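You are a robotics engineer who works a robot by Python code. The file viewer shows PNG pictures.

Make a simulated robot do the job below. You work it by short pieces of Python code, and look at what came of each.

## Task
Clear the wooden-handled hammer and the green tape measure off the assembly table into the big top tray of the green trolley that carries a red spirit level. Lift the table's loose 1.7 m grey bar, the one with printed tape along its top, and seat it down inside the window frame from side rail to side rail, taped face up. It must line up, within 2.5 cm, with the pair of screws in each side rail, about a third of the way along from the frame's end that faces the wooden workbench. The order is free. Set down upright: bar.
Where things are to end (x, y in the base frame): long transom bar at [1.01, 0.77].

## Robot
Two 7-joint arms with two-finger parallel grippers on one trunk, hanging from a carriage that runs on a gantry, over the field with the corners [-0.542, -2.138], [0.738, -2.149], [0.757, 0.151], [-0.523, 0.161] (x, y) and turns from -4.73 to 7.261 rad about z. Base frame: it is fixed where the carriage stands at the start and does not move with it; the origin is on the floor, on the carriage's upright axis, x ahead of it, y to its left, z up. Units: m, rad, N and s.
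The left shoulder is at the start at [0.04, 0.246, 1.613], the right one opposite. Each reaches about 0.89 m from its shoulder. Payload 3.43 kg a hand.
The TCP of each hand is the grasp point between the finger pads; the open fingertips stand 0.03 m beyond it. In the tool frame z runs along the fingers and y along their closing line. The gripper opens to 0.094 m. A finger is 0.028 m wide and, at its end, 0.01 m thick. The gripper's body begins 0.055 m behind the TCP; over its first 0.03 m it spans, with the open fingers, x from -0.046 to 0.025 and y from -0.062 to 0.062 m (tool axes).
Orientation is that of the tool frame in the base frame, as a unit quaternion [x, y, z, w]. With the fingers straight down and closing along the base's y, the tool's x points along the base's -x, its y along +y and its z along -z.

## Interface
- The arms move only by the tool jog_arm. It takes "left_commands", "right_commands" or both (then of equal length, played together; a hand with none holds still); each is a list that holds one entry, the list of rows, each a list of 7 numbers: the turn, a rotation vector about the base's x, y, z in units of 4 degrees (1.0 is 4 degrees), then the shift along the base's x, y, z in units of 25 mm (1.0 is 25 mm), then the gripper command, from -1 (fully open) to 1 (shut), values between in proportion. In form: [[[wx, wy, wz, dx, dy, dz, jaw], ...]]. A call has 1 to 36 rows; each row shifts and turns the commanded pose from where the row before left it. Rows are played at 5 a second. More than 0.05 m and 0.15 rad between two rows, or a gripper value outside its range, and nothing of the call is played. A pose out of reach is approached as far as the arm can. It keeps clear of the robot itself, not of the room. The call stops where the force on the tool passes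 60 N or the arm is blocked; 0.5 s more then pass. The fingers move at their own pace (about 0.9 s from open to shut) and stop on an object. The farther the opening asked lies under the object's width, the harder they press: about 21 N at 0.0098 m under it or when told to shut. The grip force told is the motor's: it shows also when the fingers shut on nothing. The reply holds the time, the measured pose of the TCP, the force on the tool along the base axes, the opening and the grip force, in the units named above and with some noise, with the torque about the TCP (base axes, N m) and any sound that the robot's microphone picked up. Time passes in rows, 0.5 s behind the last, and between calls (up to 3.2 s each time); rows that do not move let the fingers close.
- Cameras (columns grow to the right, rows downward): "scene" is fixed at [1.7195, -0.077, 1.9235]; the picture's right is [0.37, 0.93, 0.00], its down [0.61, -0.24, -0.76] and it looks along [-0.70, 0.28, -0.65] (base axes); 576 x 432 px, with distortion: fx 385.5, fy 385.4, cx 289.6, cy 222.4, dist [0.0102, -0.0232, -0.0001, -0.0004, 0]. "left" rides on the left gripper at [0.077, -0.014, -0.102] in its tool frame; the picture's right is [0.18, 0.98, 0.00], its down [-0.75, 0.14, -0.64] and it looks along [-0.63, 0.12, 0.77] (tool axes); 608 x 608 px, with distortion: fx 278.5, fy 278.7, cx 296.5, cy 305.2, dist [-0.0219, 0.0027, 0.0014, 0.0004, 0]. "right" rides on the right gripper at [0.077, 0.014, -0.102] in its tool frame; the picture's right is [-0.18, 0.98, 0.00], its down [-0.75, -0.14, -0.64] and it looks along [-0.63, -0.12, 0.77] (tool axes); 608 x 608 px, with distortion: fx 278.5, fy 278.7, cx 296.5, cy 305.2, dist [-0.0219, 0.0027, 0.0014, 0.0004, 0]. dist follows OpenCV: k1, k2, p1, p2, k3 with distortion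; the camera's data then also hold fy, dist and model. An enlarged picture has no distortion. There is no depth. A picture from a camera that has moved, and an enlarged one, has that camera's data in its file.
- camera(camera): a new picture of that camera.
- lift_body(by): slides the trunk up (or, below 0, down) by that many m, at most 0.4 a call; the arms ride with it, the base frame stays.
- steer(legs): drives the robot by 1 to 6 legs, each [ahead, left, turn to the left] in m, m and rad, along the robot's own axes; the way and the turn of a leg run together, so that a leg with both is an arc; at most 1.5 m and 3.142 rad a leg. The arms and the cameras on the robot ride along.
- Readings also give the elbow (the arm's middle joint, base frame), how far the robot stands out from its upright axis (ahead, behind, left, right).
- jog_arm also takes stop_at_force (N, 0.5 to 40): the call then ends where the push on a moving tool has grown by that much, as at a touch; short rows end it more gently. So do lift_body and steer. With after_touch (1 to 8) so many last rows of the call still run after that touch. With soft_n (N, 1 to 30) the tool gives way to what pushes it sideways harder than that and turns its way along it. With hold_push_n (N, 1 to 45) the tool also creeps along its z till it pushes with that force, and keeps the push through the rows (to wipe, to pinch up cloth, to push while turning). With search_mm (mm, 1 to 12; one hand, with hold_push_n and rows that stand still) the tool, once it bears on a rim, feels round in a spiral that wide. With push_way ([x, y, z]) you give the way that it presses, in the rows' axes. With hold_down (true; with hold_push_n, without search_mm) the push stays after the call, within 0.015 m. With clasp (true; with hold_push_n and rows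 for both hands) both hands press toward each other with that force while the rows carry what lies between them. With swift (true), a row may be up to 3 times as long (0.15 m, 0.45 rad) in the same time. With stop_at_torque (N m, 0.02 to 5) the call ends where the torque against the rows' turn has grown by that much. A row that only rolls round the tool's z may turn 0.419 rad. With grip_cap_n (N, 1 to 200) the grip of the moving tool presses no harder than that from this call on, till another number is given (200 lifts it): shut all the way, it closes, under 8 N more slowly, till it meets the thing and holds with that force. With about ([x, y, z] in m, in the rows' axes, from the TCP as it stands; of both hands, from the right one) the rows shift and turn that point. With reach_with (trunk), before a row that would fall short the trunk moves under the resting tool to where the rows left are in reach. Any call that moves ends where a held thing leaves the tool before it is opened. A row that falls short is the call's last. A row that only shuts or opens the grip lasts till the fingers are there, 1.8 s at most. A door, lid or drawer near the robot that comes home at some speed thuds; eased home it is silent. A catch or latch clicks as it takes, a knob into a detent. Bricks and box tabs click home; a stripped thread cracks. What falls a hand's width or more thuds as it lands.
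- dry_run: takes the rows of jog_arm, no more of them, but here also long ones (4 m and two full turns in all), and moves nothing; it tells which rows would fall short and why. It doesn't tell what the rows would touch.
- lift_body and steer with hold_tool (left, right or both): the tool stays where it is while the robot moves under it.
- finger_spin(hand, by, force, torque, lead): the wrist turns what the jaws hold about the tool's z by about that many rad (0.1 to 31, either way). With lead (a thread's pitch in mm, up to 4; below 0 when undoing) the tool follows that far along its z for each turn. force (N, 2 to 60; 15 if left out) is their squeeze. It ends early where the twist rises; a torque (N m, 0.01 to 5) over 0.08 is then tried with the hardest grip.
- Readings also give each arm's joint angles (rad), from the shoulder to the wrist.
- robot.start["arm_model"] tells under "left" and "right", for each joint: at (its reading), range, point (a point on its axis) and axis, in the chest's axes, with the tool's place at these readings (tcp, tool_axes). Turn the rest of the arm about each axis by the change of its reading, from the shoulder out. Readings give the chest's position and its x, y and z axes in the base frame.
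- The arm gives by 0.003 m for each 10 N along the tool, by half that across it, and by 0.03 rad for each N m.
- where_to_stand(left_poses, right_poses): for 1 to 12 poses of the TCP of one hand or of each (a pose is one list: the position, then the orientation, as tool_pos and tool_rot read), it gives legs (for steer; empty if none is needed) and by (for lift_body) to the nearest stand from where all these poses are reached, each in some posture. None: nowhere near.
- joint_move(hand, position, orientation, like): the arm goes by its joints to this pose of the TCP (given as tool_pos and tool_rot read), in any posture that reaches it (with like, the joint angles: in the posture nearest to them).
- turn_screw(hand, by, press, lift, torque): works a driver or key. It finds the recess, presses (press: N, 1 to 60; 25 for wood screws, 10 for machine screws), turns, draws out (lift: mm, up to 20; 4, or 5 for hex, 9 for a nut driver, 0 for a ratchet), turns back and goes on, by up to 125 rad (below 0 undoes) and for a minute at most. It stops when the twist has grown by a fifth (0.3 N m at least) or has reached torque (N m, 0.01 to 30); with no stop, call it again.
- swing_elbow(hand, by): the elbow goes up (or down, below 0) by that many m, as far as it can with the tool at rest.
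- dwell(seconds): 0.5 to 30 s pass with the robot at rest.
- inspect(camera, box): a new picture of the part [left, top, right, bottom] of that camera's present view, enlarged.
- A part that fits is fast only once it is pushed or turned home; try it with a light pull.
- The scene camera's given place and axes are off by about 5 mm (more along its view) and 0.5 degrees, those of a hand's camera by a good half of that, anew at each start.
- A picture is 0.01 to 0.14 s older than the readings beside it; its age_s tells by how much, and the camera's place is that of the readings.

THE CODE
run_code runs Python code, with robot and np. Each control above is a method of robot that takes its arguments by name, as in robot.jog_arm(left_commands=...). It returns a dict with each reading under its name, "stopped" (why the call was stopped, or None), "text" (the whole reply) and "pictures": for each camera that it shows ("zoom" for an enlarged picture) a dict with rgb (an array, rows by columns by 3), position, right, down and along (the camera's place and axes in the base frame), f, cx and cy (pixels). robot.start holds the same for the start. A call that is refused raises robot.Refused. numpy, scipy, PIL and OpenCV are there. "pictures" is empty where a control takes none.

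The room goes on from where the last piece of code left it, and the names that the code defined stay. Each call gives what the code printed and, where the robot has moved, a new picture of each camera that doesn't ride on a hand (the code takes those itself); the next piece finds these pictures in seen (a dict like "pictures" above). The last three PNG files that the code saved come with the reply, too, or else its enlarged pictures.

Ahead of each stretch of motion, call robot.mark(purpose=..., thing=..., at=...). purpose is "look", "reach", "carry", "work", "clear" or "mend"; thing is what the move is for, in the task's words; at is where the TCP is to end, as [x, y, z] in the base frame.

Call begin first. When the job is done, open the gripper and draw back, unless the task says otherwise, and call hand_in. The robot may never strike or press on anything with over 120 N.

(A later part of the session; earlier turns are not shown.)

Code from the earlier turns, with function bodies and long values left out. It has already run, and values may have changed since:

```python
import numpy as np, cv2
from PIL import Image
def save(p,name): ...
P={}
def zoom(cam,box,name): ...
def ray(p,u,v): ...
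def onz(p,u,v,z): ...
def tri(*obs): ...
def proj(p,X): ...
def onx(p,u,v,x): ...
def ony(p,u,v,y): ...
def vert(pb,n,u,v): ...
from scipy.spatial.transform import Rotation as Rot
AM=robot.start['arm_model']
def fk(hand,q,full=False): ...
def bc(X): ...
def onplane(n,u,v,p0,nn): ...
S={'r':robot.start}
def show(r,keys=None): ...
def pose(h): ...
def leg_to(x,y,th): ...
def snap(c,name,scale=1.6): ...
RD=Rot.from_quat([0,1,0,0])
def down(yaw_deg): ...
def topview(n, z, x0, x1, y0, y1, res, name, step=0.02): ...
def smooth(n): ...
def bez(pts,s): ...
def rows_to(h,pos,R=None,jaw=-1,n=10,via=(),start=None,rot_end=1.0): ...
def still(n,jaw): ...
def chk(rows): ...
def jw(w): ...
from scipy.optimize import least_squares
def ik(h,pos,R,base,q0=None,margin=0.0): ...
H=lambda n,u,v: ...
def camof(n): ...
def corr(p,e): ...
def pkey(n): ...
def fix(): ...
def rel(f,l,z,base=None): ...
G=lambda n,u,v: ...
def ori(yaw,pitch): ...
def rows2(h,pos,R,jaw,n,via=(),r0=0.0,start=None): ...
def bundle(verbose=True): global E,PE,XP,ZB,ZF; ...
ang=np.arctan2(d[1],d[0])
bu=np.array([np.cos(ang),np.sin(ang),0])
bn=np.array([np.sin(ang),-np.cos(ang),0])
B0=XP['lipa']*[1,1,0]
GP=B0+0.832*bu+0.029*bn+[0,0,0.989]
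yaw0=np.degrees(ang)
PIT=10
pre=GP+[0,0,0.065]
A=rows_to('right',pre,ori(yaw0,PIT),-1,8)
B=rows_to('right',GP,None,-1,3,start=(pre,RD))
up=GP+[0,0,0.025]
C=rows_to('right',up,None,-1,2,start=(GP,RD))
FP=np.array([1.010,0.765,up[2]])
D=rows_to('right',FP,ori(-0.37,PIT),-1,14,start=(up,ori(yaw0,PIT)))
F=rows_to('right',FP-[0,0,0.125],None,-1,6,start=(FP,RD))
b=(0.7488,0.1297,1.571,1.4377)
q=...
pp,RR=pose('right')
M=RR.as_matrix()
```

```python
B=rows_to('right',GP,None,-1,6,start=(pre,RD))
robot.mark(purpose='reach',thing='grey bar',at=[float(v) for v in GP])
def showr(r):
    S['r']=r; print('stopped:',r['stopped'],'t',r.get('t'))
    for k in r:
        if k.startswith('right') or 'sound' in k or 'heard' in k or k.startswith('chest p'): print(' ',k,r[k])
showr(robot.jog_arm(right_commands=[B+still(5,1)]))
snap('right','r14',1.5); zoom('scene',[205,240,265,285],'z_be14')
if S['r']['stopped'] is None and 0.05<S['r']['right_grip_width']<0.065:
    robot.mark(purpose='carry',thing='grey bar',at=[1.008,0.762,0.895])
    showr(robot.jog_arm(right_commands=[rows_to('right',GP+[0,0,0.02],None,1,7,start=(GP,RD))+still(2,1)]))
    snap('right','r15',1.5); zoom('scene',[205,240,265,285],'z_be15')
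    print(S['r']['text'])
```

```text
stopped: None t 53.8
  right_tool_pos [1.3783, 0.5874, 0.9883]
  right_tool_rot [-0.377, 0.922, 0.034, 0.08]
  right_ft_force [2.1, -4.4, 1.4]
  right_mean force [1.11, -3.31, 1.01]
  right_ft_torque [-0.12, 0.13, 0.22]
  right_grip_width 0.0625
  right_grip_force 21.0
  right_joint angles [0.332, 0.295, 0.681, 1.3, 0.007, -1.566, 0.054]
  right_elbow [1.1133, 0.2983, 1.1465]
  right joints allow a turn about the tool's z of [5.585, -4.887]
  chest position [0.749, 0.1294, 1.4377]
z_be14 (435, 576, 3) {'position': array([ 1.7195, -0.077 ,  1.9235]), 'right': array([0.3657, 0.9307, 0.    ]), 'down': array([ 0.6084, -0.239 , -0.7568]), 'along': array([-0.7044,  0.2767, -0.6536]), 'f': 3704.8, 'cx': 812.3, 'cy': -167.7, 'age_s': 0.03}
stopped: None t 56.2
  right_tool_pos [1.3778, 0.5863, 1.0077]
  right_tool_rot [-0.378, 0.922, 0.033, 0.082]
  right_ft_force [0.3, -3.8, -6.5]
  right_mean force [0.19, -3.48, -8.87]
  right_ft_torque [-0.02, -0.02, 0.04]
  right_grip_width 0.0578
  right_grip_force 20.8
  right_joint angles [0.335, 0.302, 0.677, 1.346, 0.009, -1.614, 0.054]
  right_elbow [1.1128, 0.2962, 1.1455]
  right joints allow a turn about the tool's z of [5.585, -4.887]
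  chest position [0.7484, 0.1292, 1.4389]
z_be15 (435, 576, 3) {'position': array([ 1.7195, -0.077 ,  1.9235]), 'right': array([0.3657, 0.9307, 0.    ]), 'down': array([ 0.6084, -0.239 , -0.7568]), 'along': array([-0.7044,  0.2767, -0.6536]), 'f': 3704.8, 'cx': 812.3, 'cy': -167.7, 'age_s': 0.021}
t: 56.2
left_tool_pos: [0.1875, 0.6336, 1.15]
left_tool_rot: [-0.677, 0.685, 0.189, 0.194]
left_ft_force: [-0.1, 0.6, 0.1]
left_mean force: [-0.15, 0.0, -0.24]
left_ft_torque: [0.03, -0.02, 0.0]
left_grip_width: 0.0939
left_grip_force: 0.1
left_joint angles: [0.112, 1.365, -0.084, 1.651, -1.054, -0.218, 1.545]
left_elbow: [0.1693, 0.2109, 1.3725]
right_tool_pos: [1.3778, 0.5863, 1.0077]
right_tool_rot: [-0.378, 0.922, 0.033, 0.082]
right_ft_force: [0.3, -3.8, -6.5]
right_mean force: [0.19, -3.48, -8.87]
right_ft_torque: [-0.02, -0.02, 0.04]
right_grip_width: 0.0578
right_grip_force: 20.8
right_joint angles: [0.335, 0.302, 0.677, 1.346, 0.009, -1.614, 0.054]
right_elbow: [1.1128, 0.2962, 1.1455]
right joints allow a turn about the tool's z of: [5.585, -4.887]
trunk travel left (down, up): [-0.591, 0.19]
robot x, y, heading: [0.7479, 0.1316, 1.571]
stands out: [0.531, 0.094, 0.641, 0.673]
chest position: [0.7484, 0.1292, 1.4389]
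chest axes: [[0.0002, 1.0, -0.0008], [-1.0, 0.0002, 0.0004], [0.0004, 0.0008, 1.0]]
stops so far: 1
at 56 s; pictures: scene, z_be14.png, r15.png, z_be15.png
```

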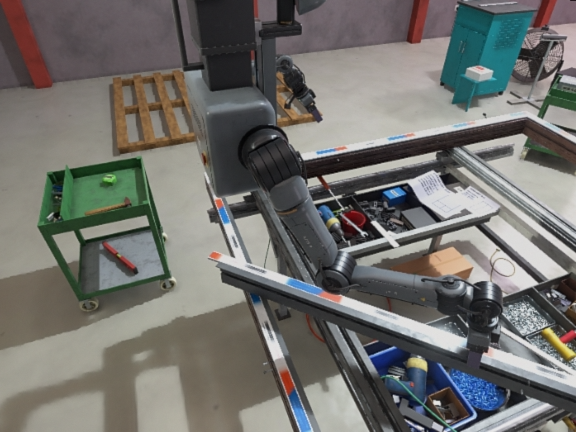

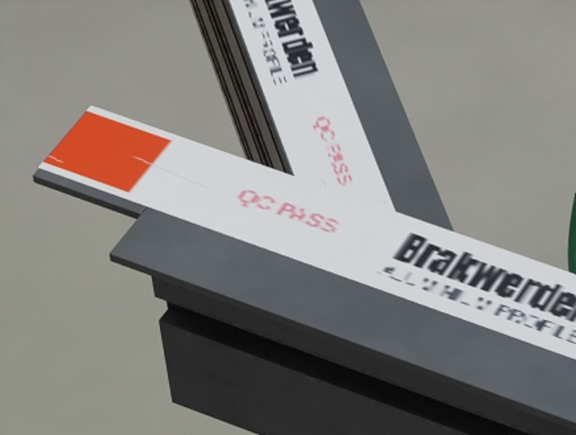

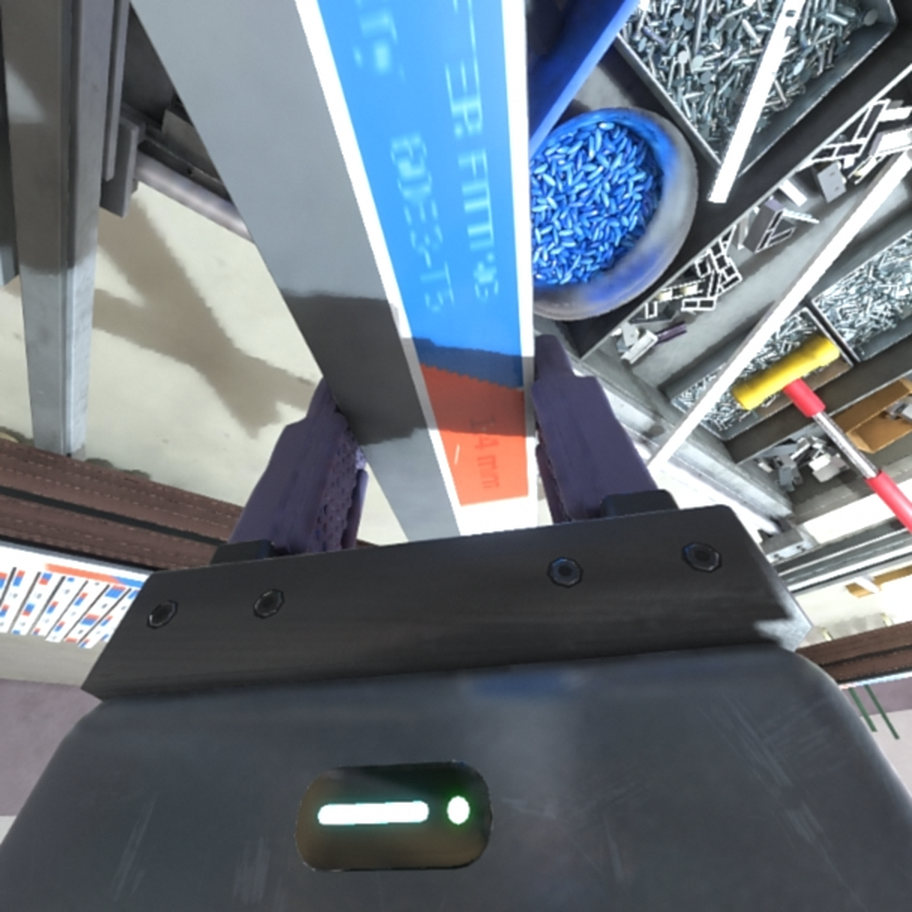

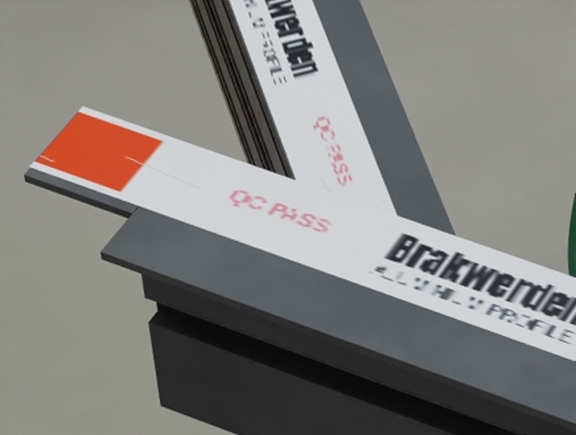

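```python
snap('right','r16',1.5); zoom('scene',[440,300,530,385],'z_grip16'); fix()
Image.fromarray(P['r14']['rgb']).resize((912,912),Image.LANCZOS).save('r14b.png')
for z in [0.997,1.005,1.013]:
    print(z,[bc(onz(*G('r15',u,v),z))[:2] for u,v in [(528,496),(461,506),(130,0),(408,541),(526,0),(537,527)]])
```

```text
z_grip16 (435, 576, 3) {'position': array([ 1.7195, -0.077 ,  1.9235]), 'right': array([0.3657, 0.9307, 0.    ]), 'down': array([ 0.6084, -0.239 , -0.7568]), 'along': array([-0.7044,  0.2767, -0.6536]), 'f': 1963.4, 'cx': -708.8, 'cy': -395.4, 'age_s': 0.021}
0.997 [array([0.8824, 0.0048]), array([0.8835, 0.0316]), array([0.7368, 0.0594]), array([0.9066, 0.0594]), array([0.7479, 0.001 ]), array([0.9076, 0.0015])]
1.005 [array([0.8703, 0.0057]), array([0.8713, 0.0302]), array([0.7372, 0.0556]), array([0.8924, 0.0556]), array([0.7474, 0.0022]), array([0.8933, 0.0027])]
1.013 [array([0.8582, 0.0066]), array([0.8591, 0.0288]), array([0.7377, 0.0518]), array([0.8782, 0.0518]), array([0.747 , 0.0035]), array([0.8791, 0.0039])]
at 56 s; pictures: r16.png, z_grip16.png, r14b.png
```

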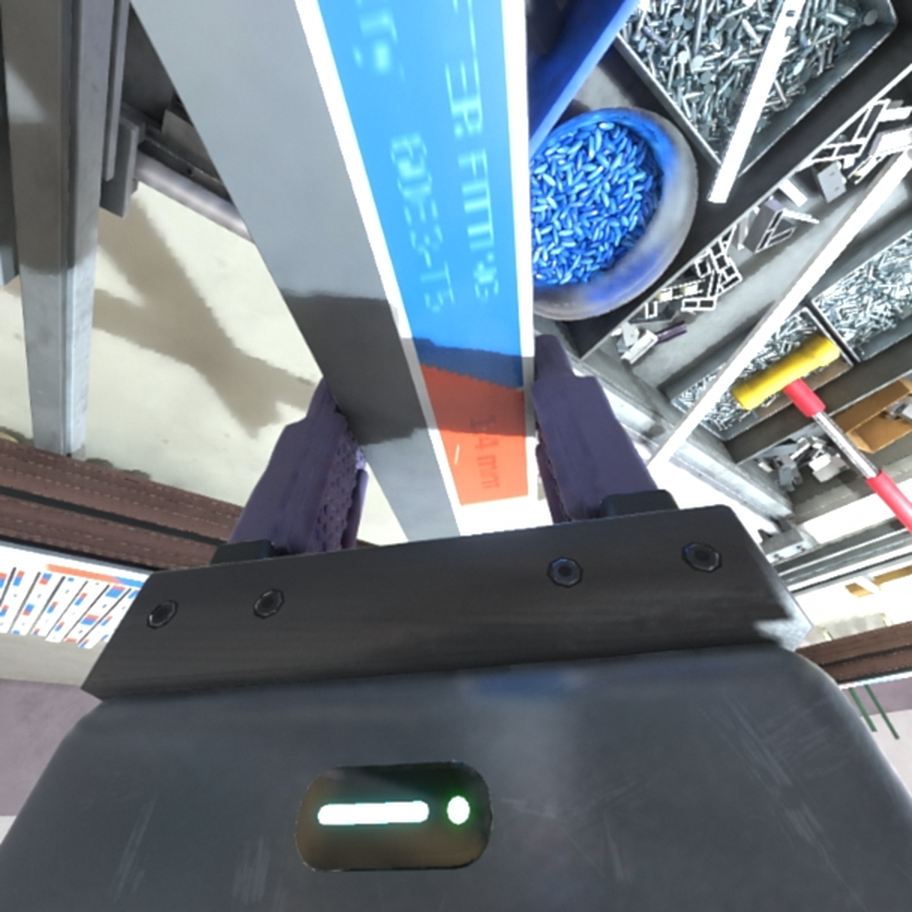

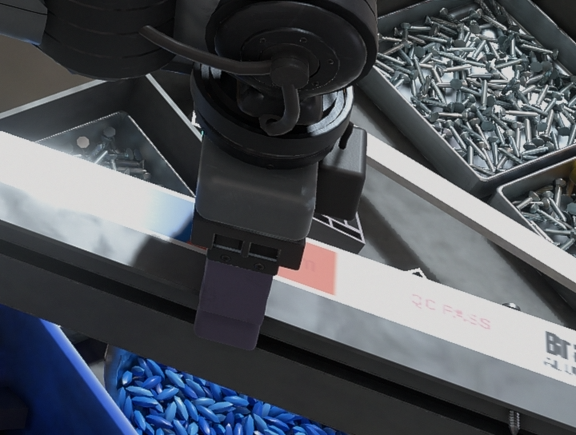

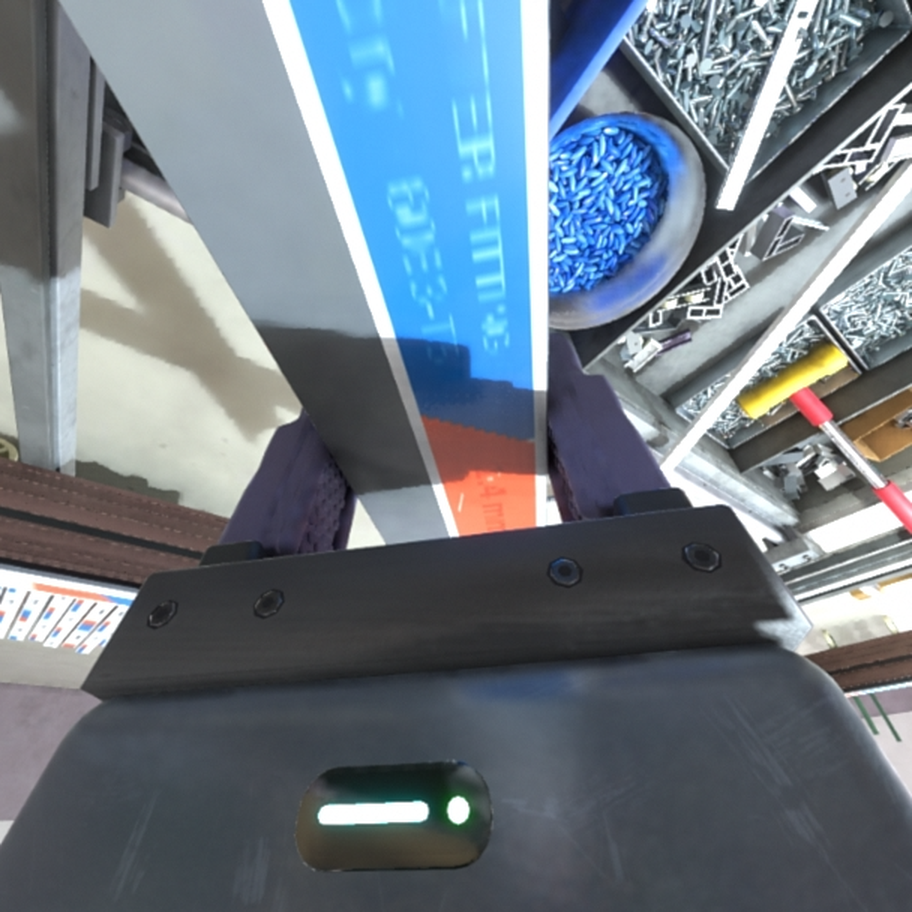

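```python
zoom('left',[350,240,490,380],'zl_fing')
zoom('right',[140,210,460,400],'zr_fing')
im=Image.fromarray(P['r14']['rgb']).crop((130,200,470,400)).resize((1190,700),Image.LANCZOS); im.save('r14c.png')
fix()
print([bc(onz(*G('r14',u,v),ZB))[:2] for u,v in [(55,0),(388,544),(550,0),(546,524)]])
print(bc(np.array([1.3783,0.5874,0.9883])),bc(pose('right')[0]))
showr(robot.dwell(seconds=0.5))
```

```text
zl_fing (608, 608, 3) {'position': array([0.1981, 0.514 , 1.1951]), 'right': array([-0.9846, -0.1455, -0.0971]), 'down': array([-0.1384,  0.3088,  0.941 ]), 'along': array([-0.107 ,  0.9399, -0.3242]), 'f': 1191.2, 'cx': -229.0, 'cy': 284.5, 'age_s': 0.039}
zr_fing (608, 608, 3) {'position': array([1.301 , 0.5311, 1.094 ]), 'right': array([-0.5608,  0.8273,  0.031 ]), 'down': array([0.5465, 0.3418, 0.7645]), 'along': array([ 0.6219,  0.4457, -0.6438]), 'f': 523.8, 'cx': 297.4, 'cy': 304.8, 'age_s': 0.036}
[array([0.7371, 0.0579]), array([0.873 , 0.0568]), array([0.7482, 0.0002]), array([0.8724, 0.0005])]
[0.8324 0.0309 0.9883] [0.8313 0.0313 1.0077]
stopped: None t 56.7
  right_tool_pos [1.3778, 0.5863, 1.0077]
  right_tool_rot [-0.378, 0.922, 0.033, 0.082]
  right_ft_force [-0.5, -3.5, -5.8]
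  right_mean force [-0.3, -3.6, -6.47]
  right_ft_torque [-0.04, 0.0, 0.04]
  right_grip_width 0.0578
  right_grip_force 20.7
  right_joint angles [0.335, 0.302, 0.677, 1.346, 0.009, -1.614, 0.054]
  right_elbow [1.1128, 0.2962, 1.1455]
  chest position [0.7484, 0.1292, 1.4388]
at 57 s; pictures: scene, zl_fing.png, zr_fing.png, r14c.png
```

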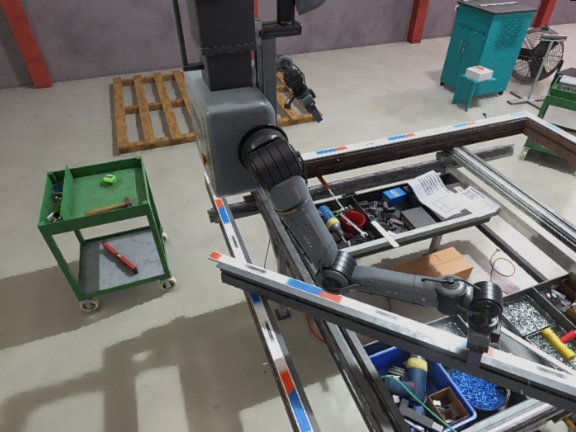

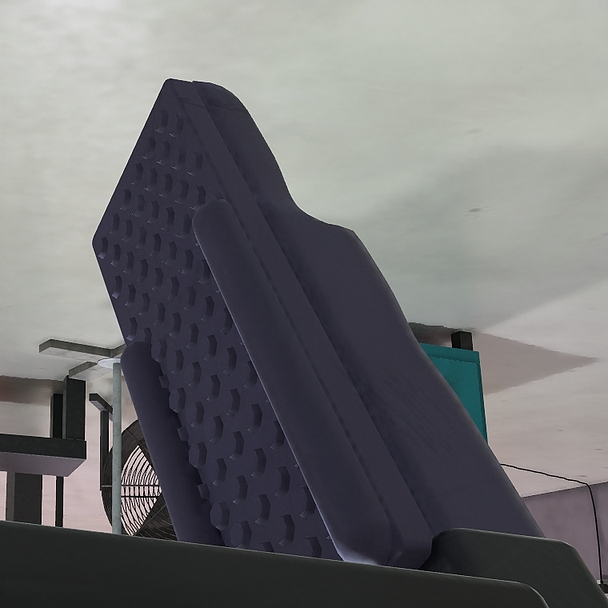

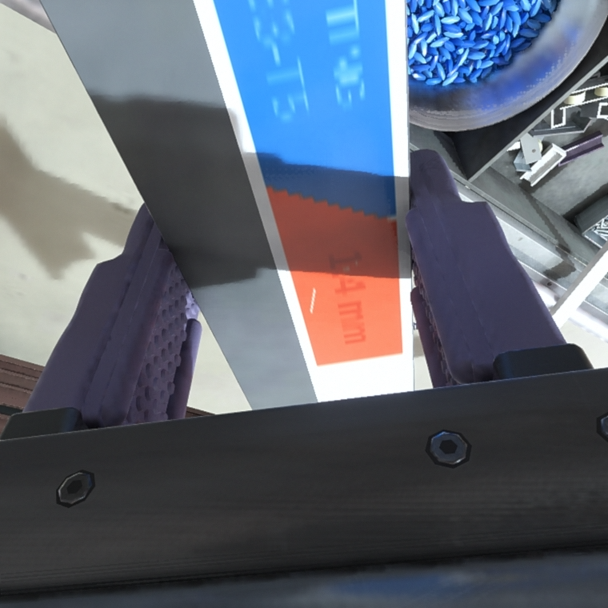

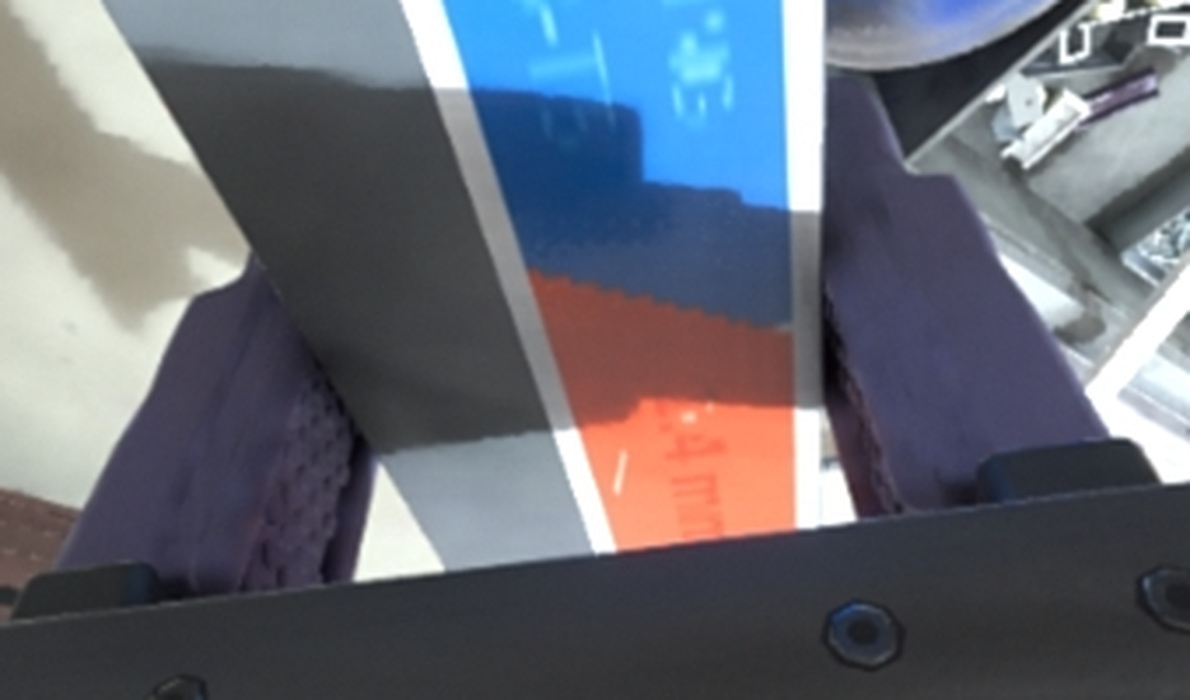

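```python
robot.mark(purpose='carry',thing='grey bar',at=[1.008,0.762,0.91])
showr(robot.jog_arm(right_commands=[[[0,0,0,0,0,0.1,1]]*2]))
snap('right','r17',1.5); zoom('scene',[205,240,265,285],'z_be17')
```

```text
stopped: None t 57.4
  right_tool_pos [1.3773, 0.588, 1.0075]
  right_tool_rot [-0.378, 0.922, 0.032, 0.082]
  right_ft_force [1.3, 0.4, -16.1]
  right_ft_torque [-0.04, -0.1, -0.03]
  right_grip_width 0.0578
  right_grip_force 21.1
  right_joint angles [0.335, 0.304, 0.674, 1.346, 0.009, -1.618, 0.056]
  right_elbow [1.1143, 0.2974, 1.1484]
  right joints allow a turn about the tool's z of [4.363, -4.363]
  chest position [0.7479, 0.1293, 1.4386]
z_be17 (435, 576, 3) {'position': array([ 1.7195, -0.077 ,  1.9235]), 'right': array([0.3657, 0.9307, 0.    ]), 'down': array([ 0.6084, -0.239 , -0.7568]), 'along': array([-0.7044,  0.2767, -0.6536]), 'f': 3704.8, 'cx': 812.3, 'cy': -167.7, 'age_s': 0.016}
at 57 s; pictures: scene, r17.png, z_be17.png
```

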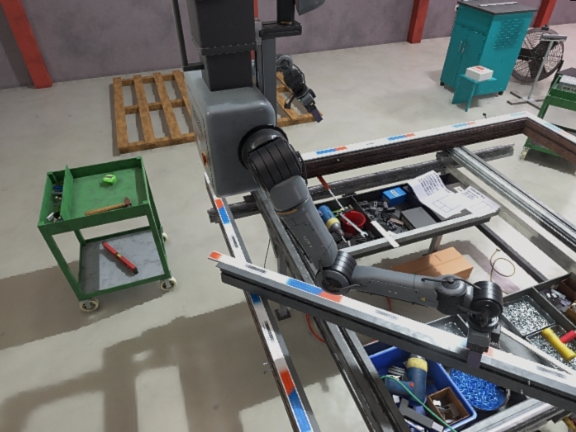

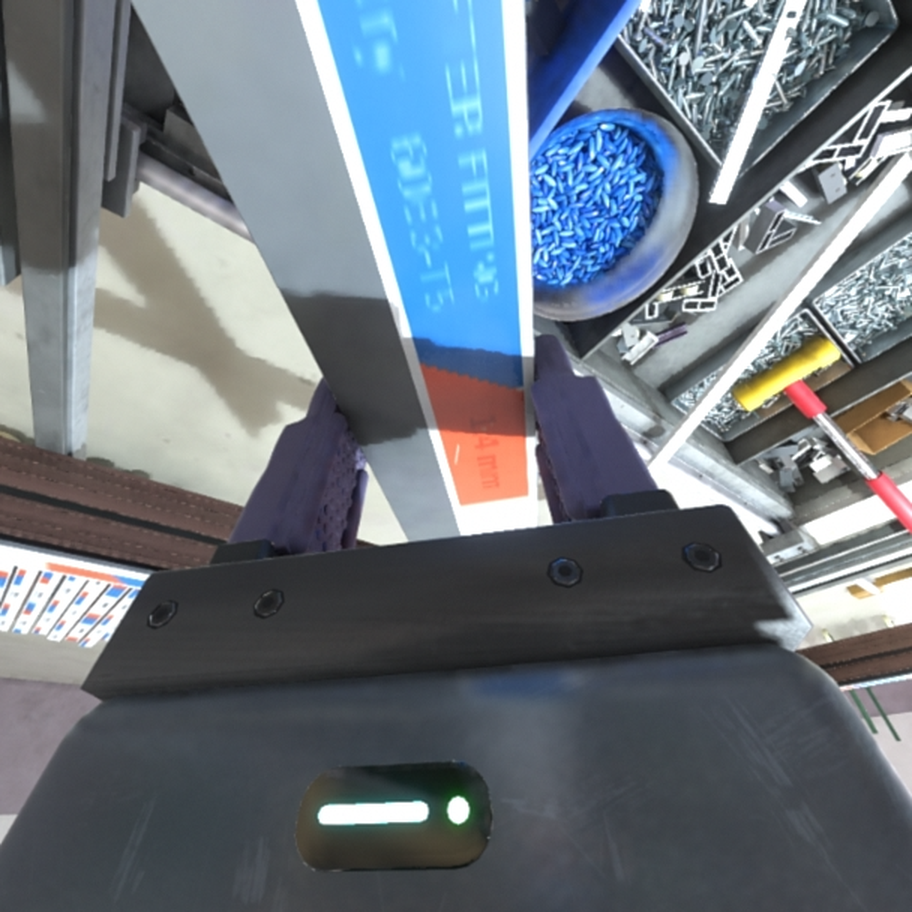

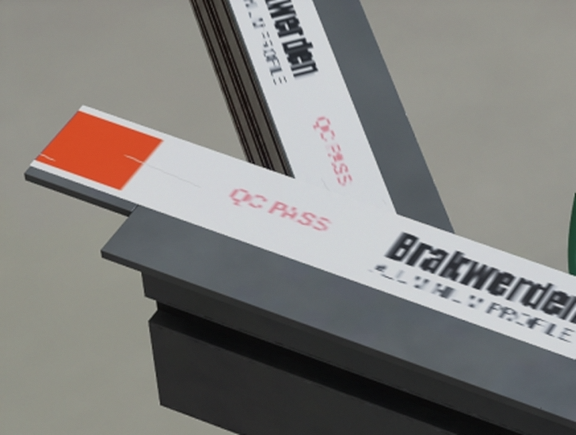

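```python
showr(robot.jog_arm(right_commands=[[[0,0,0,0,0,0.08,1]]*4]))
snap('right','r18',1.5); zoom('scene',[205,240,265,285],'z_be18')
```

```text
stopped: None t 58.5
  right_tool_pos [1.3762, 0.5867, 1.0143]
  right_tool_rot [-0.378, 0.922, 0.03, 0.079]
  right_ft_force [-0.5, -0.9, -18.4]
  right_ft_torque [-0.07, -0.03, -0.02]
  right_grip_width 0.0578
  right_grip_force 20.9
  right_joint angles [0.342, 0.307, 0.672, 1.354, 0.009, -1.639, 0.056]
  right_elbow [1.1157, 0.2969, 1.1481]
  right joints allow a turn about the tool's z of [4.189, -4.363]
  chest position [0.7474, 0.1287, 1.4374]
z_be18 (435, 576, 3) {'position': array([ 1.7195, -0.077 ,  1.9235]), 'right': array([0.3657, 0.9307, 0.    ]), 'down': array([ 0.6084, -0.239 , -0.7568]), 'along': array([-0.7044,  0.2767, -0.6536]), 'f': 3704.8, 'cx': 812.3, 'cy': -167.7, 'age_s': 0.046}
at 59 s; pictures: scene, r18.png, z_be18.png
```

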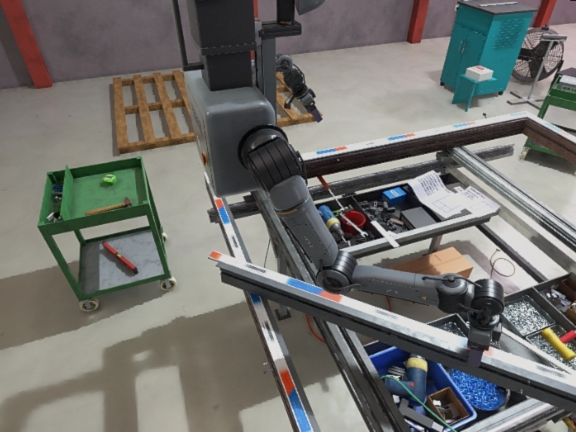

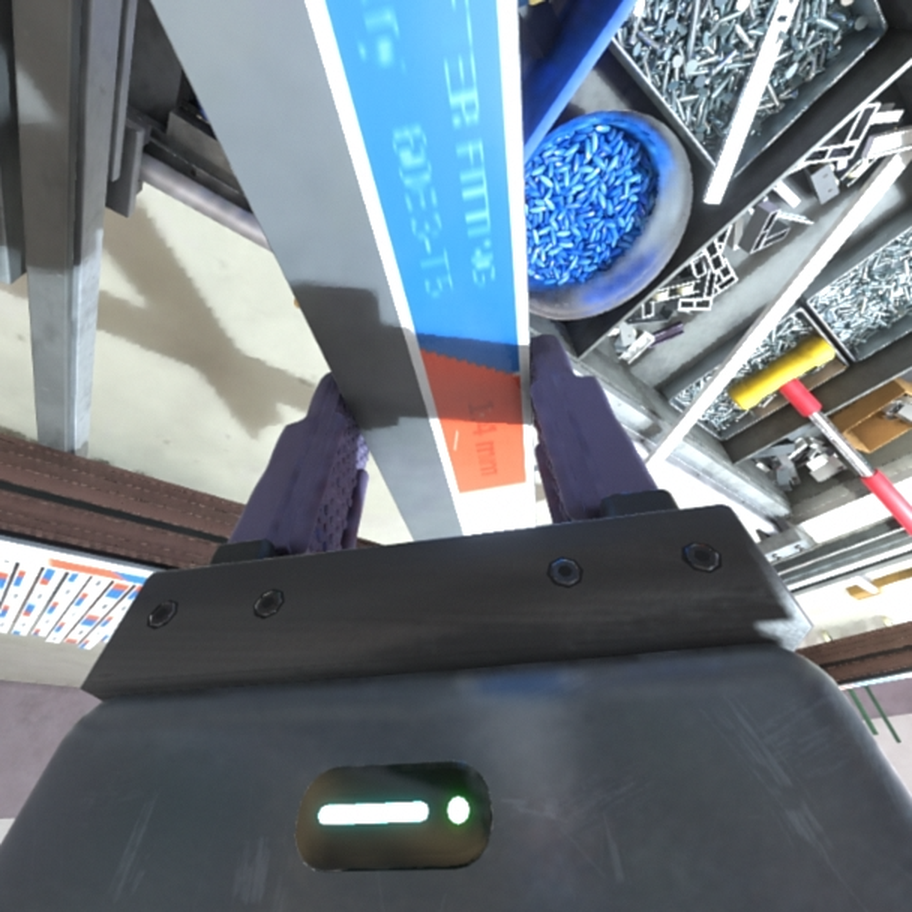

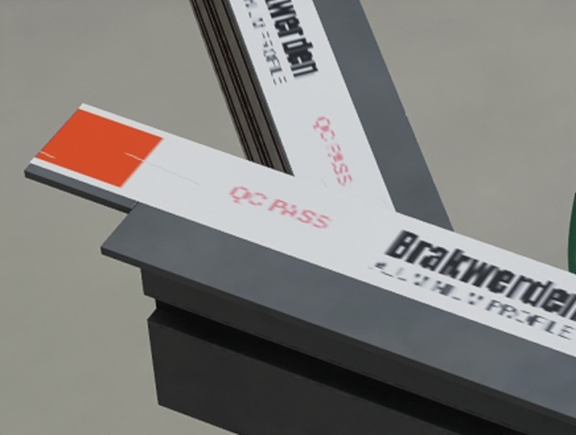

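```python
fix()
pp=np.array([0.1875,0.6336,1.15]);M=Rot.from_quat([-0.677,0.685,0.189,0.194]).as_matrix()
for u,v,yy,l in [(167,80,0.047,'tip near'),(93,244,0.047,'tip far'),(212,200,0.047,'rib near start'),(195,215,0.045,'rib near crest'),(140,341,0.047,'rib far start'),(122,358,0.045,'rib far crest')]:
    X=onplane('zl_fing',u,v,pp+M[:,1]*yy,M[:,1]); print(l,M.T@(X-pp))
print('bar now',[bc(onz(*G('r18',u,v),ZB))[:2] for u,v in [(524,483),(460,492),(152,0),(415,541),(517,0),(536,527)]])
print('bar screws',[bc(tri(('zr_mid',)+a,H('r13',*b_))[0]) for a,b_ in [((417,534),(743,633)),((397,434),(725,568))]])
def segd(a,b,c,d):
    t=np.linspace(0,1,15)[:,None]; A=a+(b-a)*t; B=c+(d-c)*t
    return np.linalg.norm(A[:,None]-B[None],axis=2).min()
def armpts(h,q,b):
    t,A,pts=fk(h,q,True); return Rot.from_euler('z',b[2]).apply(np.vstack([pts[[1,3,5]],t]))+[b[0],b[1],b[3]]
def ikstep(h,pos,R,b,q):
    Rb=Rot.from_euler('z',b[2]); p=Rb.inv().apply(np.array(pos)-[b[0],b[1],b[3]]); A=(Rb.inv()*R).as_matrix()
    rg=np.array(AM[h]['range']); lo,hi=rg[:,0]+0.06,rg[:,1]-0.06; q0=np.clip(q,lo+1e-4,hi-1e-4)
    def f(q):
        t,B=fk(h,q); return np.r_[(t-p),0.3*Rot.from_matrix(B@A.T).as_rotvec(),0.004*(q-q0)]
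    s=least_squares(f,q0,bounds=(lo,hi),max_nfev=15); return s.x,np.linalg.norm(s.fun[:6])
def barpt(s,slide=0.113,z=0): return B0+(s-slide)*bu+0.030*bn+[0,0,z]
def sim(chest,sL,sR,pL,pR):
    b=(0.7485,0.1293,1.571,chest); dz=chest-1.438
    qL=np.array(S['r']['left_joint angles']);qR=np.array(S['r']['right_joint angles'])
    l0,Rl0=pose('left');r0,Rr0=pose('right');l0=l0+[0,0,dz];r0=r0-0.11*bu+[0,0,dz]
    gl=barpt(sL,z=1.011);gr=barpt(sR,z=1.010);Rl=ori(yaw0,pL);Rr_=ori(yaw0,pR)
    seq=[]
    for t in np.linspace(0,1,11):
        seq.append(('app',bez([l0,[0.65,0.75,1.12],[0.98,0.45,1.05],gl+[0,0,0.04]],t),Rot.from_rotvec((Rl*Rl0.inv()).as_rotvec()*t)*Rl0,bez([r0,gr+[0,0,0.04]],t),Rot.from_rotvec((Rr_*Rr0.inv()).as_rotvec()*t)*Rr0,None))
    seq.append(('grip',gl,Rl,gr,Rr_,None))
    c0=barpt(0.831);c1=np.array([1.008,0.762,0])
    for t in np.linspace(0,1,9):
        Rz=Rot.from_euler('z',(-0.5-yaw0)*t,degrees=True);T=lambda p:Rz.apply(p-c0)+c0+(c1-c0)*t+[0,0,0.025]
        seq.append(('carry',T(gl),Rz*Rl,T(gr),Rz*Rr_,(T(barpt(0,z=0.997)),T(barpt(1.66,z=0.997)))))
    for nm,a,Ra,c,Rc,bar in seq:
        qL,eL=ikstep('left',a,Ra,b,qL);qR,eR=ikstep('right',c,Rc,b,qR)
        L_=armpts('left',qL,b);R_=armpts('right',qR,b)
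        dd=min(segd(L_[i],L_[i+1],R_[j],R_[j+1]) for i in (1,2) for j in (0,1,2))
        print(nm,qL.round(2),round(eL,3),'elb',L_[1].round(2),'wr',L_[2].round(2),'| R',qR[3].round(2),round(eR,3),R_[1].round(2),'arms',round(dd,2))
    print('share R',(0.831-sL)/(sR-sL))
np.set_printoptions(linewidth=200)
sim(1.478,0.40,1.06,30,25)
```

```text
tip near [0.016 0.047 0.024]
tip far [-0.0098  0.047   0.0237]
rib near start [0.0138 0.047  0.0019]
rib near crest [0.0127 0.045  0.0001]
rib far start [-0.0072  0.047   0.0014]
rib far crest [-0.0089  0.045  -0.0001]
bar now [array([0.8805, 0.0038]), array([0.881 , 0.0299]), array([0.7359, 0.0577]), array([0.9162, 0.0572]), array([ 0.7469, -0.0002]), array([ 0.9164, -0.0005])]
bar screws [array([ 0.9773, -0.0256,  0.9672]), array([ 0.9717, -0.0241,  0.9264])]
app [ 0.11  1.37 -0.08  1.65 -1.06 -0.21  1.54] 0.0 elb [0.17 0.21 1.41] wr [0.18 0.53 1.35] | R 1.8 0.0 [1.05 0.22 1.15] arms 0.83
app [ 0.38  1.11 -0.28  1.81 -1.22 -0.5   1.66] 0.0 elb [0.2  0.26 1.34] wr [0.31 0.56 1.33] | R 1.73 0.0 [1.06 0.23 1.15] arms 0.79
app [ 0.51  0.88 -0.46  1.9  -1.33 -0.73  1.8 ] 0.0 elb [0.25 0.3  1.29] wr [0.43 0.56 1.31] | R 1.66 0.0 [1.07 0.24 1.15] arms 0.7
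app [ 0.58  0.67 -0.63  1.94 -1.41 -0.91  1.94] 0.0 elb [0.31 0.34 1.26] wr [0.54 0.54 1.29] | R 1.59 0.0 [1.08 0.26 1.16] arms 0.6
app [ 0.7   0.51 -0.92  1.94 -1.41 -1.02  2.12] 0.0 elb [0.36 0.38 1.25] wr [0.64 0.51 1.27] | R 1.52 0.0 [1.09 0.27 1.17] arms 0.5
app [ 0.81  0.34 -1.2   1.9  -1.41 -1.09  2.31] 0.0 elb [0.42 0.41 1.26] wr [0.72 0.47 1.26] | R 1.44 0.0 [1.1  0.28 1.17] arms 0.41
app [ 0.92  0.13 -1.46  1.84 -1.41 -1.1   2.53] 0.0 elb [0.49 0.44 1.27] wr [0.79 0.41 1.24] | R 1.36 0.0 [1.11 0.29 1.18] arms 0.33
app [ 1.01 -0.1  -1.69  1.76 -1.41 -1.07  2.75] 0.0 elb [0.57 0.45 1.3 ] wr [0.85 0.35 1.23] | R 1.27 0.0 [1.12 0.3  1.19] arms 0.25
app [ 0.52 -0.17 -1.44  1.68 -1.41 -1.48  2.3 ] 0.0 elb [0.59 0.34 1.19] wr [0.89 0.28 1.22] | R 1.17 0.0 [1.14 0.32 1.21] arms 0.21
app [ 0.45 -0.27 -1.58  1.63 -1.37 -1.54  2.31] 0.0 elb [0.62 0.31 1.19] wr [0.91 0.21 1.22] | R 1.06 0.0 [1.15 0.33 1.22] arms 0.21
app [ 0.35 -0.33 -1.7   1.61 -1.34 -1.6   2.32] 0.0 elb [0.64 0.27 1.19] wr [0.92 0.14 1.22] | R 0.93 0.0 [1.16 0.34 1.24] arms 0.24
grip [ 0.53 -0.34 -1.91  1.57 -1.03 -1.43  2.26] 0.0 elb [0.64 0.32 1.21] wr [0.92 0.14 1.18] | R 0.79 0.0 [1.16 0.35 1.24] arms 0.27
carry [ 0.44 -0.31 -1.79  1.62 -1.11 -1.53  2.2 ] 0.0 elb [0.63 0.3  1.19] wr [0.92 0.14 1.2 ] | R 0.88 0.0 [1.16 0.34 1.24] arms 0.25
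carry [ 0.59 -0.09 -1.71  1.85 -1.19 -1.39  2.17] 0.0 elb [0.56 0.35 1.2 ] wr [0.85 0.21 1.2 ] | R 0.89 0.0 [1.15 0.35 1.24] arms 0.28
carry [ 0.83  0.16 -1.77  2.02 -0.96 -1.14  1.97] 0.0 elb [0.48 0.42 1.24] wr [0.78 0.28 1.2 ] | R 0.89 0.0 [1.14 0.36 1.24] arms 0.32
carry [ 0.96  0.41 -1.77  2.08 -0.76 -0.89  1.65] 0.0 elb [0.4  0.43 1.29] wr [0.72 0.36 1.2 ] | R 0.87 0.0 [1.13 0.37 1.24] arms 0.38
carry [ 1.05  0.59 -1.73  2.02 -0.7  -0.6   1.42] 0.0 elb [0.34 0.43 1.32] wr [0.66 0.44 1.2 ] | R 0.85 0.0 [1.12 0.38 1.24] arms 0.43
carry [ 1.13  0.68 -1.71  1.86 -0.71 -0.31  1.22] 0.0 elb [0.31 0.42 1.35] wr [0.61 0.52 1.2 ] | R 0.8 0.0 [1.11 0.39 1.25] arms 0.48
carry [ 1.2   0.68 -1.71  1.62 -0.75 -0.04  1.02] 0.0 elb [0.31 0.43 1.37] wr [0.56 0.6  1.2 ] | R 0.74 0.0 [1.1  0.41 1.26] arms 0.53
carry [ 1.28  0.58 -1.76  1.27 -0.8   0.24  0.8 ] 0.0 elb [0.34 0.46 1.39] wr [0.52 0.68 1.2 ] | R 0.66 0.0 [1.08 0.42 1.27] arms 0.57
carry [ 1.37  0.33 -2.02  0.73 -0.76  0.68  0.64] 0.0 elb [0.42 0.49 1.4 ] wr [0.48 0.77 1.2 ] | R 0.55 0.0 [1.06 0.44 1.28] arms 0.59
share R 0.653030303030303
at 59 s; pictures: none, as the robot has not moved
```

```python
def rows_path(poses,jaw):
    out=[]
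    for (p0,R0),(p1,R1) in zip(poses[:-1],poses[1:]):
        out.append([*map(float,(R1*R0.inv()).as_rotvec()/np.radians(4)),*map(float,(np.array(p1)-p0)/0.025),float(jaw)])
    return out
def slerp(Ra,Rb,t): return Rot.from_rotvec((Rb*Ra.inv()).as_rotvec()*t)*Ra
def trial(sL,sR,pL,pR,slide=0.133,hl=0.035):
    l0,Rl0=pose('left');r0,Rr0=pose('right')
    gl=barpt(sL,slide,1.011);gr=barpt(sR,slide,1.010);Rl=ori(yaw0,pL);Rr_=ori(yaw0,pR)
    PL=[];PR=[]
    for t in np.linspace(0,1,17):
        PL.append((bez([l0,[0.65,0.75,1.12],[0.98,0.45,1.05],gl+[0,0,hl]],t),slerp(Rl0,Rl,min(1,t*1.3))));PR.append((bez([r0,gr+[0,0,0.04]],min(1,2*t)),slerp(Rr0,Rr_,min(1,2*t))))
    PL.append((gl,Rl));PR.append((gr,Rr_))
    c0=barpt(0.831,slide);c1=np.array([1.008,0.762,0])
    for t in np.linspace(0,1,13):
        Rz=Rot.from_euler('z',(-0.5-yaw0)*t,degrees=True);T=lambda p:Rz.apply(p-c0)+c0+(c1-c0)*t+[0,0,0.028]
        PL.append((T(gl),Rz*Rl));PR.append((T(gr),Rz*Rr_))
    print(sL,sR,pL,pR,'share %.2f'%((0.831-sL)/(sR-sL)),robot.dry_run(left_commands=[rows_path(PL,1)],right_commands=[rows_path(PR,1)])['text'])
for a in [(0.44,1.10,35,25),(0.41,1.10,35,25),(0.38,1.10,35,25),(0.35,1.10,35,25),(0.30,1.12,35,25)]:
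    trial(*a)
```

```text
0.44 1.1 35 25 share 0.59 left hand would fall short: row 15, 16, 17, 18 (row 15: the arm would meet the robot's body; short by 0.035 m and 0.0 rad; another posture of the arm reaches the last pose; with reach_with the robot looks for a place from which the rows are in reach)
0.41 1.1 35 25 share 0.61 left hand would fall short: row 15, 16, 17, 18 (row 15: the arm would meet the robot's body; short by 0.034 m and 0.0 rad; another posture of the arm reaches the last pose; with reach_with the robot looks for a place from which the rows are in reach)
0.38 1.1 35 25 share 0.63 left hand would fall short: row 14, 15, 16, 17, 18, 19, 20, 21 (row 14: the arm would meet the robot's body; short by 0.046 m and 0.0 rad; another posture of the arm reaches the last pose; with reach_with the robot looks for a place from which the rows are in reach)
0.35 1.1 35 25 share 0.64 left hand would fall short: row 13, 14, 15, 16, 17, 18, 19, 20, 21 (row 13: joint 5, 7 at its end (1 is at the shoulder); short by 0.01 m and 0.0 rad; another posture of the arm reaches the last pose; with reach_with the robot looks for a place from which the rows are in reach)
0.3 1.12 35 25 share 0.65 left hand would fall short: row 13, 14, 15, 16, 17, 18, 19, 20, 21 (row 13: joint 5, 7 at its end (1 is at the shoulder); short by 0.047 m and 0.017 rad; another posture of the arm reaches the last pose; with reach_with the robot looks for a place from which the rows are in reach)
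at 59 s; pictures: scene
```

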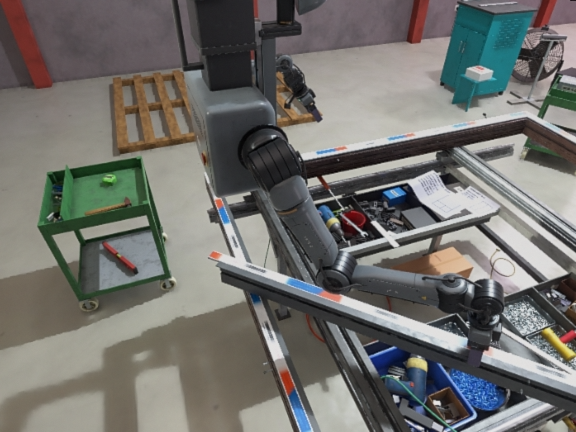

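```python
def tocur(b):
    x,y,t=S['r']['robot x, y, heading']; z=S['r']['chest position'][2]
    Rz=Rot.from_euler('z',t-b[2])
    return lambda p,R:(Rz.apply(np.array(p)-[b[0],b[1],b[3]])+[x,y,z],Rz*R)
def trial2(sL,sR,pL,pR,h1=47,h2=83,chest=1.385,slide=0.133,cm=(1.115,0.60,20),verbose=False):
    b1=(0.752,0.14,np.radians(h1),chest);f1=tocur(b1)
    l0,Rl0=pose('left');r0,Rr0=pose('right')
    gl=barpt(sL,slide,1.011);gr=barpt(sR,slide,1.010);Rl=ori(yaw0,pL);Rr_=ori(yaw0,pR)
    PL=[];PR=[]
    a,Ra=f1(gl+[0,0,0.05],Rl);c,Rc=f1(gr+[0,0,0.05],Rr_)
    for t in np.linspace(0,1,13):
        PL.append((bez([l0,(l0+a)/2+[0,0.06,0],a],t),slerp(Rl0,Ra,t)));PR.append((bez([r0,c],min(1,2*t)),slerp(Rr0,Rc,min(1,2*t))))
    PL.append(f1(gl,Rl));PR.append(f1(gr,Rr_))   # row 13
    c0=barpt(0.831,slide)
    k0=np.array([c0[0],c0[1],yaw0,h1,0.028]);k1=np.array([*cm,h1,0.028]);k2=np.array([*cm,h2,0.028]);k3=np.array([1.008,0.762,-0.5,h2,0.028]);k4=k3-[0,0,0,0,0.125]
    ks=[k0]
    for A_,B_,n in [(k0,k1,6),(k1,k2,6),(k2,k3,6),(k3,k4,3)]: ks+=[A_+(B_-A_)*(i+1)/n for i in range(n)]
    for k in ks:
        Rz=Rot.from_euler('z',k[2]-yaw0,degrees=True);f=tocur((b1[0],b1[1],np.radians(k[3]),chest))
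        T=lambda p:Rz.apply(p-c0)+[k[0],k[1],k[4]]
        PL.append(f(T(gl),Rz*Rl));PR.append(f(T(gr),Rz*Rr_))
    print(sL,sR,pL,pR,h1,chest,'share %.2f'%((0.831-sL)/(sR-sL)),robot.dry_run(left_commands=[rows_path(PL,1)],right_commands=[rows_path(PR,1)])['text'])
    if verbose:
        x,y,t=S['r']['robot x, y, heading'];b=(x,y,t,S['r']['chest position'][2])
        qL=np.array(S['r']['left_joint angles']);qR=np.array(S['r']['right_joint angles'])
        for i,(l_,r_) in enumerate(zip(PL,PR)):
            qL,eL=ikstep('left',*l_,b,qL);qR,eR=ikstep('right',*r_,b,qR)
            L_=armpts('left',qL,b);R_=armpts('right',qR,b)
            dd=min(segd(L_[i_],L_[i_+1],R_[j],R_[j+1]) for i_ in (1,2) for j in (0,1,2))
            if i%2==1: print(i,qL.round(2),'ez',round(L_[1][2]-b[3]+chest,2),'|',qR.round(2),'ez',round(R_[1][2]-b[3]+chest,2),'arms',round(dd,2))
trial2(0.68,0.94,20,25,verbose=True)
trial2(0.68,0.94,10,25)
trial2(0.68,0.94,20,25,chest=1.438)
trial2(0.68,0.94,20,25,h1=52)
trial2(0.66,0.95,25,25,h1=45)
```

```text
0.68 0.94 20 25 47 1.385 share 0.58 left hand would fall short: row 12, 13 (row 12: the arm would meet the other arm; short by 0.036 m and 0.0 rad; another posture of the arm reaches the last pose; with reach_with the robot looks for a place from which the rows are in reach)
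1 [ 0.24  1.28 -0.16  1.76 -1.17 -0.36  1.66] ez 1.29 | [ 0.33  0.22  0.53  1.49  0.01 -1.67  0.09] ez 1.08 arms 0.82
3 [ 0.52  1.05 -0.38  1.9  -1.41 -0.59  1.94] ez 1.25 | [ 0.4   0.13  0.2   1.53  0.   -1.65  0.19] ez 1.09 arms 0.73
5 [ 1.03  0.95 -1.06  1.96 -1.41 -0.61  2.35] ez 1.29 | [ 0.62  0.03 -0.1   1.3   0.   -1.53  0.26] ez 1.13 arms 0.5
7 [ 1.36  0.66 -1.49  1.92 -1.41 -0.57  2.72] ez 1.33 | [ 0.78 -0.06 -0.21  1.06 -0.   -1.42  0.26] ez 1.17 arms 0.33
9 [ 1.47  0.32 -1.64  1.76 -1.41 -0.5   2.94] ez 1.35 | [ 0.78 -0.06 -0.21  1.06 -0.   -1.42  0.26] ez 1.17 arms 0.22
11 [ 1.45 -0.01 -1.64  1.45 -1.41 -0.46  2.94] ez 1.34 | [ 0.78 -0.06 -0.21  1.06 -0.   -1.42  0.26] ez 1.17 arms 0.11
13 [ 1.35 -0.21 -1.69  1.23 -1.36 -0.52  2.94] ez 1.31 | [ 0.76 -0.06 -0.22  0.96  0.   -1.29  0.26] ez 1.16 arms 0.06
15 [ 1.4  -0.05 -1.65  1.46 -1.41 -0.5   2.94] ez 1.32 | [ 0.77 -0.07 -0.3   1.03  0.08 -1.38  0.33] ez 1.16 arms 0.09
17 [ 1.4   0.24 -1.66  1.77 -1.36 -0.52  2.81] ez 1.33 | [ 0.79 -0.12 -0.46  0.99  0.22 -1.42  0.49] ez 1.17 arms 0.14
19 [ 1.4   0.54 -1.66  1.97 -1.26 -0.5   2.53] ez 1.33 | [ 0.84 -0.19 -0.6   0.91  0.35 -1.46  0.64] ez 1.18 arms 0.18
21 [ 1.4   0.56 -1.66  1.94 -1.19 -0.45  2.29] ez 1.33 | [ 0.8  -0.1  -0.65  1.03  0.45 -1.56  0.7 ] ez 1.17 arms 0.2
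23 [ 1.41  0.31 -1.66  1.75 -1.16 -0.38  2.15] ez 1.33 | [ 0.67  0.17 -0.6   1.31  0.54 -1.7   0.7 ] ez 1.14 arms 0.21
25 [ 1.41  0.06 -1.67  1.55 -1.13 -0.32  2.  ] ez 1.33 | [ 0.51  0.4  -0.47  1.55  0.62 -1.79  0.7 ] ez 1.12 arms 0.21
27 [ 1.43 -0.   -1.69  1.42 -1.09 -0.2   1.77] ez 1.33 | [ 0.48  0.47 -0.45  1.57  0.67 -1.85  0.78] ez 1.13 arms 0.22
29 [ 1.47  0.07 -1.73  1.27 -1.04 -0.02  1.48] ez 1.34 | [ 0.64  0.39 -0.57  1.37  0.67 -1.86  0.93] ez 1.14 arms 0.23
31 [ 1.51  0.05 -1.81  0.99 -1.01  0.22  1.17] ez 1.36 | [ 0.79  0.26 -0.63  1.12  0.67 -1.84  1.06] ez 1.17 arms 0.23
33 [ 1.45 -0.06 -1.96  0.67 -0.94  0.42  1.  ] ez 1.33 | [ 0.83  0.12 -0.58  0.86  0.63 -1.68  1.14] ez 1.18 arms 0.23
35 [ 1.28 -0.24 -2.31  0.33 -0.67  0.67  1.13] ez 1.27 | [ 0.84  0.02 -0.46  0.56  0.49 -1.4   1.27] ez 1.18 arms 0.23
0.68 0.94 10 25 47 1.385 share 0.58 left hand would fall short: row 12, 13, 35 (row 12: the arm would meet the other arm; short by 0.039 m and 0.017 rad; another posture of the arm reaches the last pose; with reach_with the robot looks for a place from which the rows are in reach)
0.68 0.94 20 25 47 1.438 share 0.58 left hand would fall short: row 35 (row 35: joint 3 at its end (1 is at the shoulder); short by 0.039 m and 0.0 rad; the last pose is in reach with the trunk moved by -0.05 m; with reach_with the robot looks for a place from which the rows are in reach)
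right hand would fall short: row 35 (row 35: the arm is stretched; short by 0.01 m and 0.0 rad; the last pose is in reach with the trunk moved by -0.15 m; with reach_with the robot looks for a place from which the rows are in reach)
0.68 0.94 20 25 52 1.385 share 0.58 left hand would fall short: row 12, 13 (row 12: the arm would meet the other arm; short by 0.041 m and 0.017 rad; another posture of the arm reaches the last pose; with reach_with the robot looks for a place from which the rows are in reach)
0.66 0.95 25 25 45 1.385 share 0.59 left hand would fall short: row 10, 11, 12, 13, 14, 15 (row 10: joint 5, 7 at its end (1 is at the shoulder); short by 0.058 m and 0.0 rad; another posture of the arm reaches the last pose; with reach_with the robot looks for a place from which the rows are in reach)
at 59 s; pictures: scene
```

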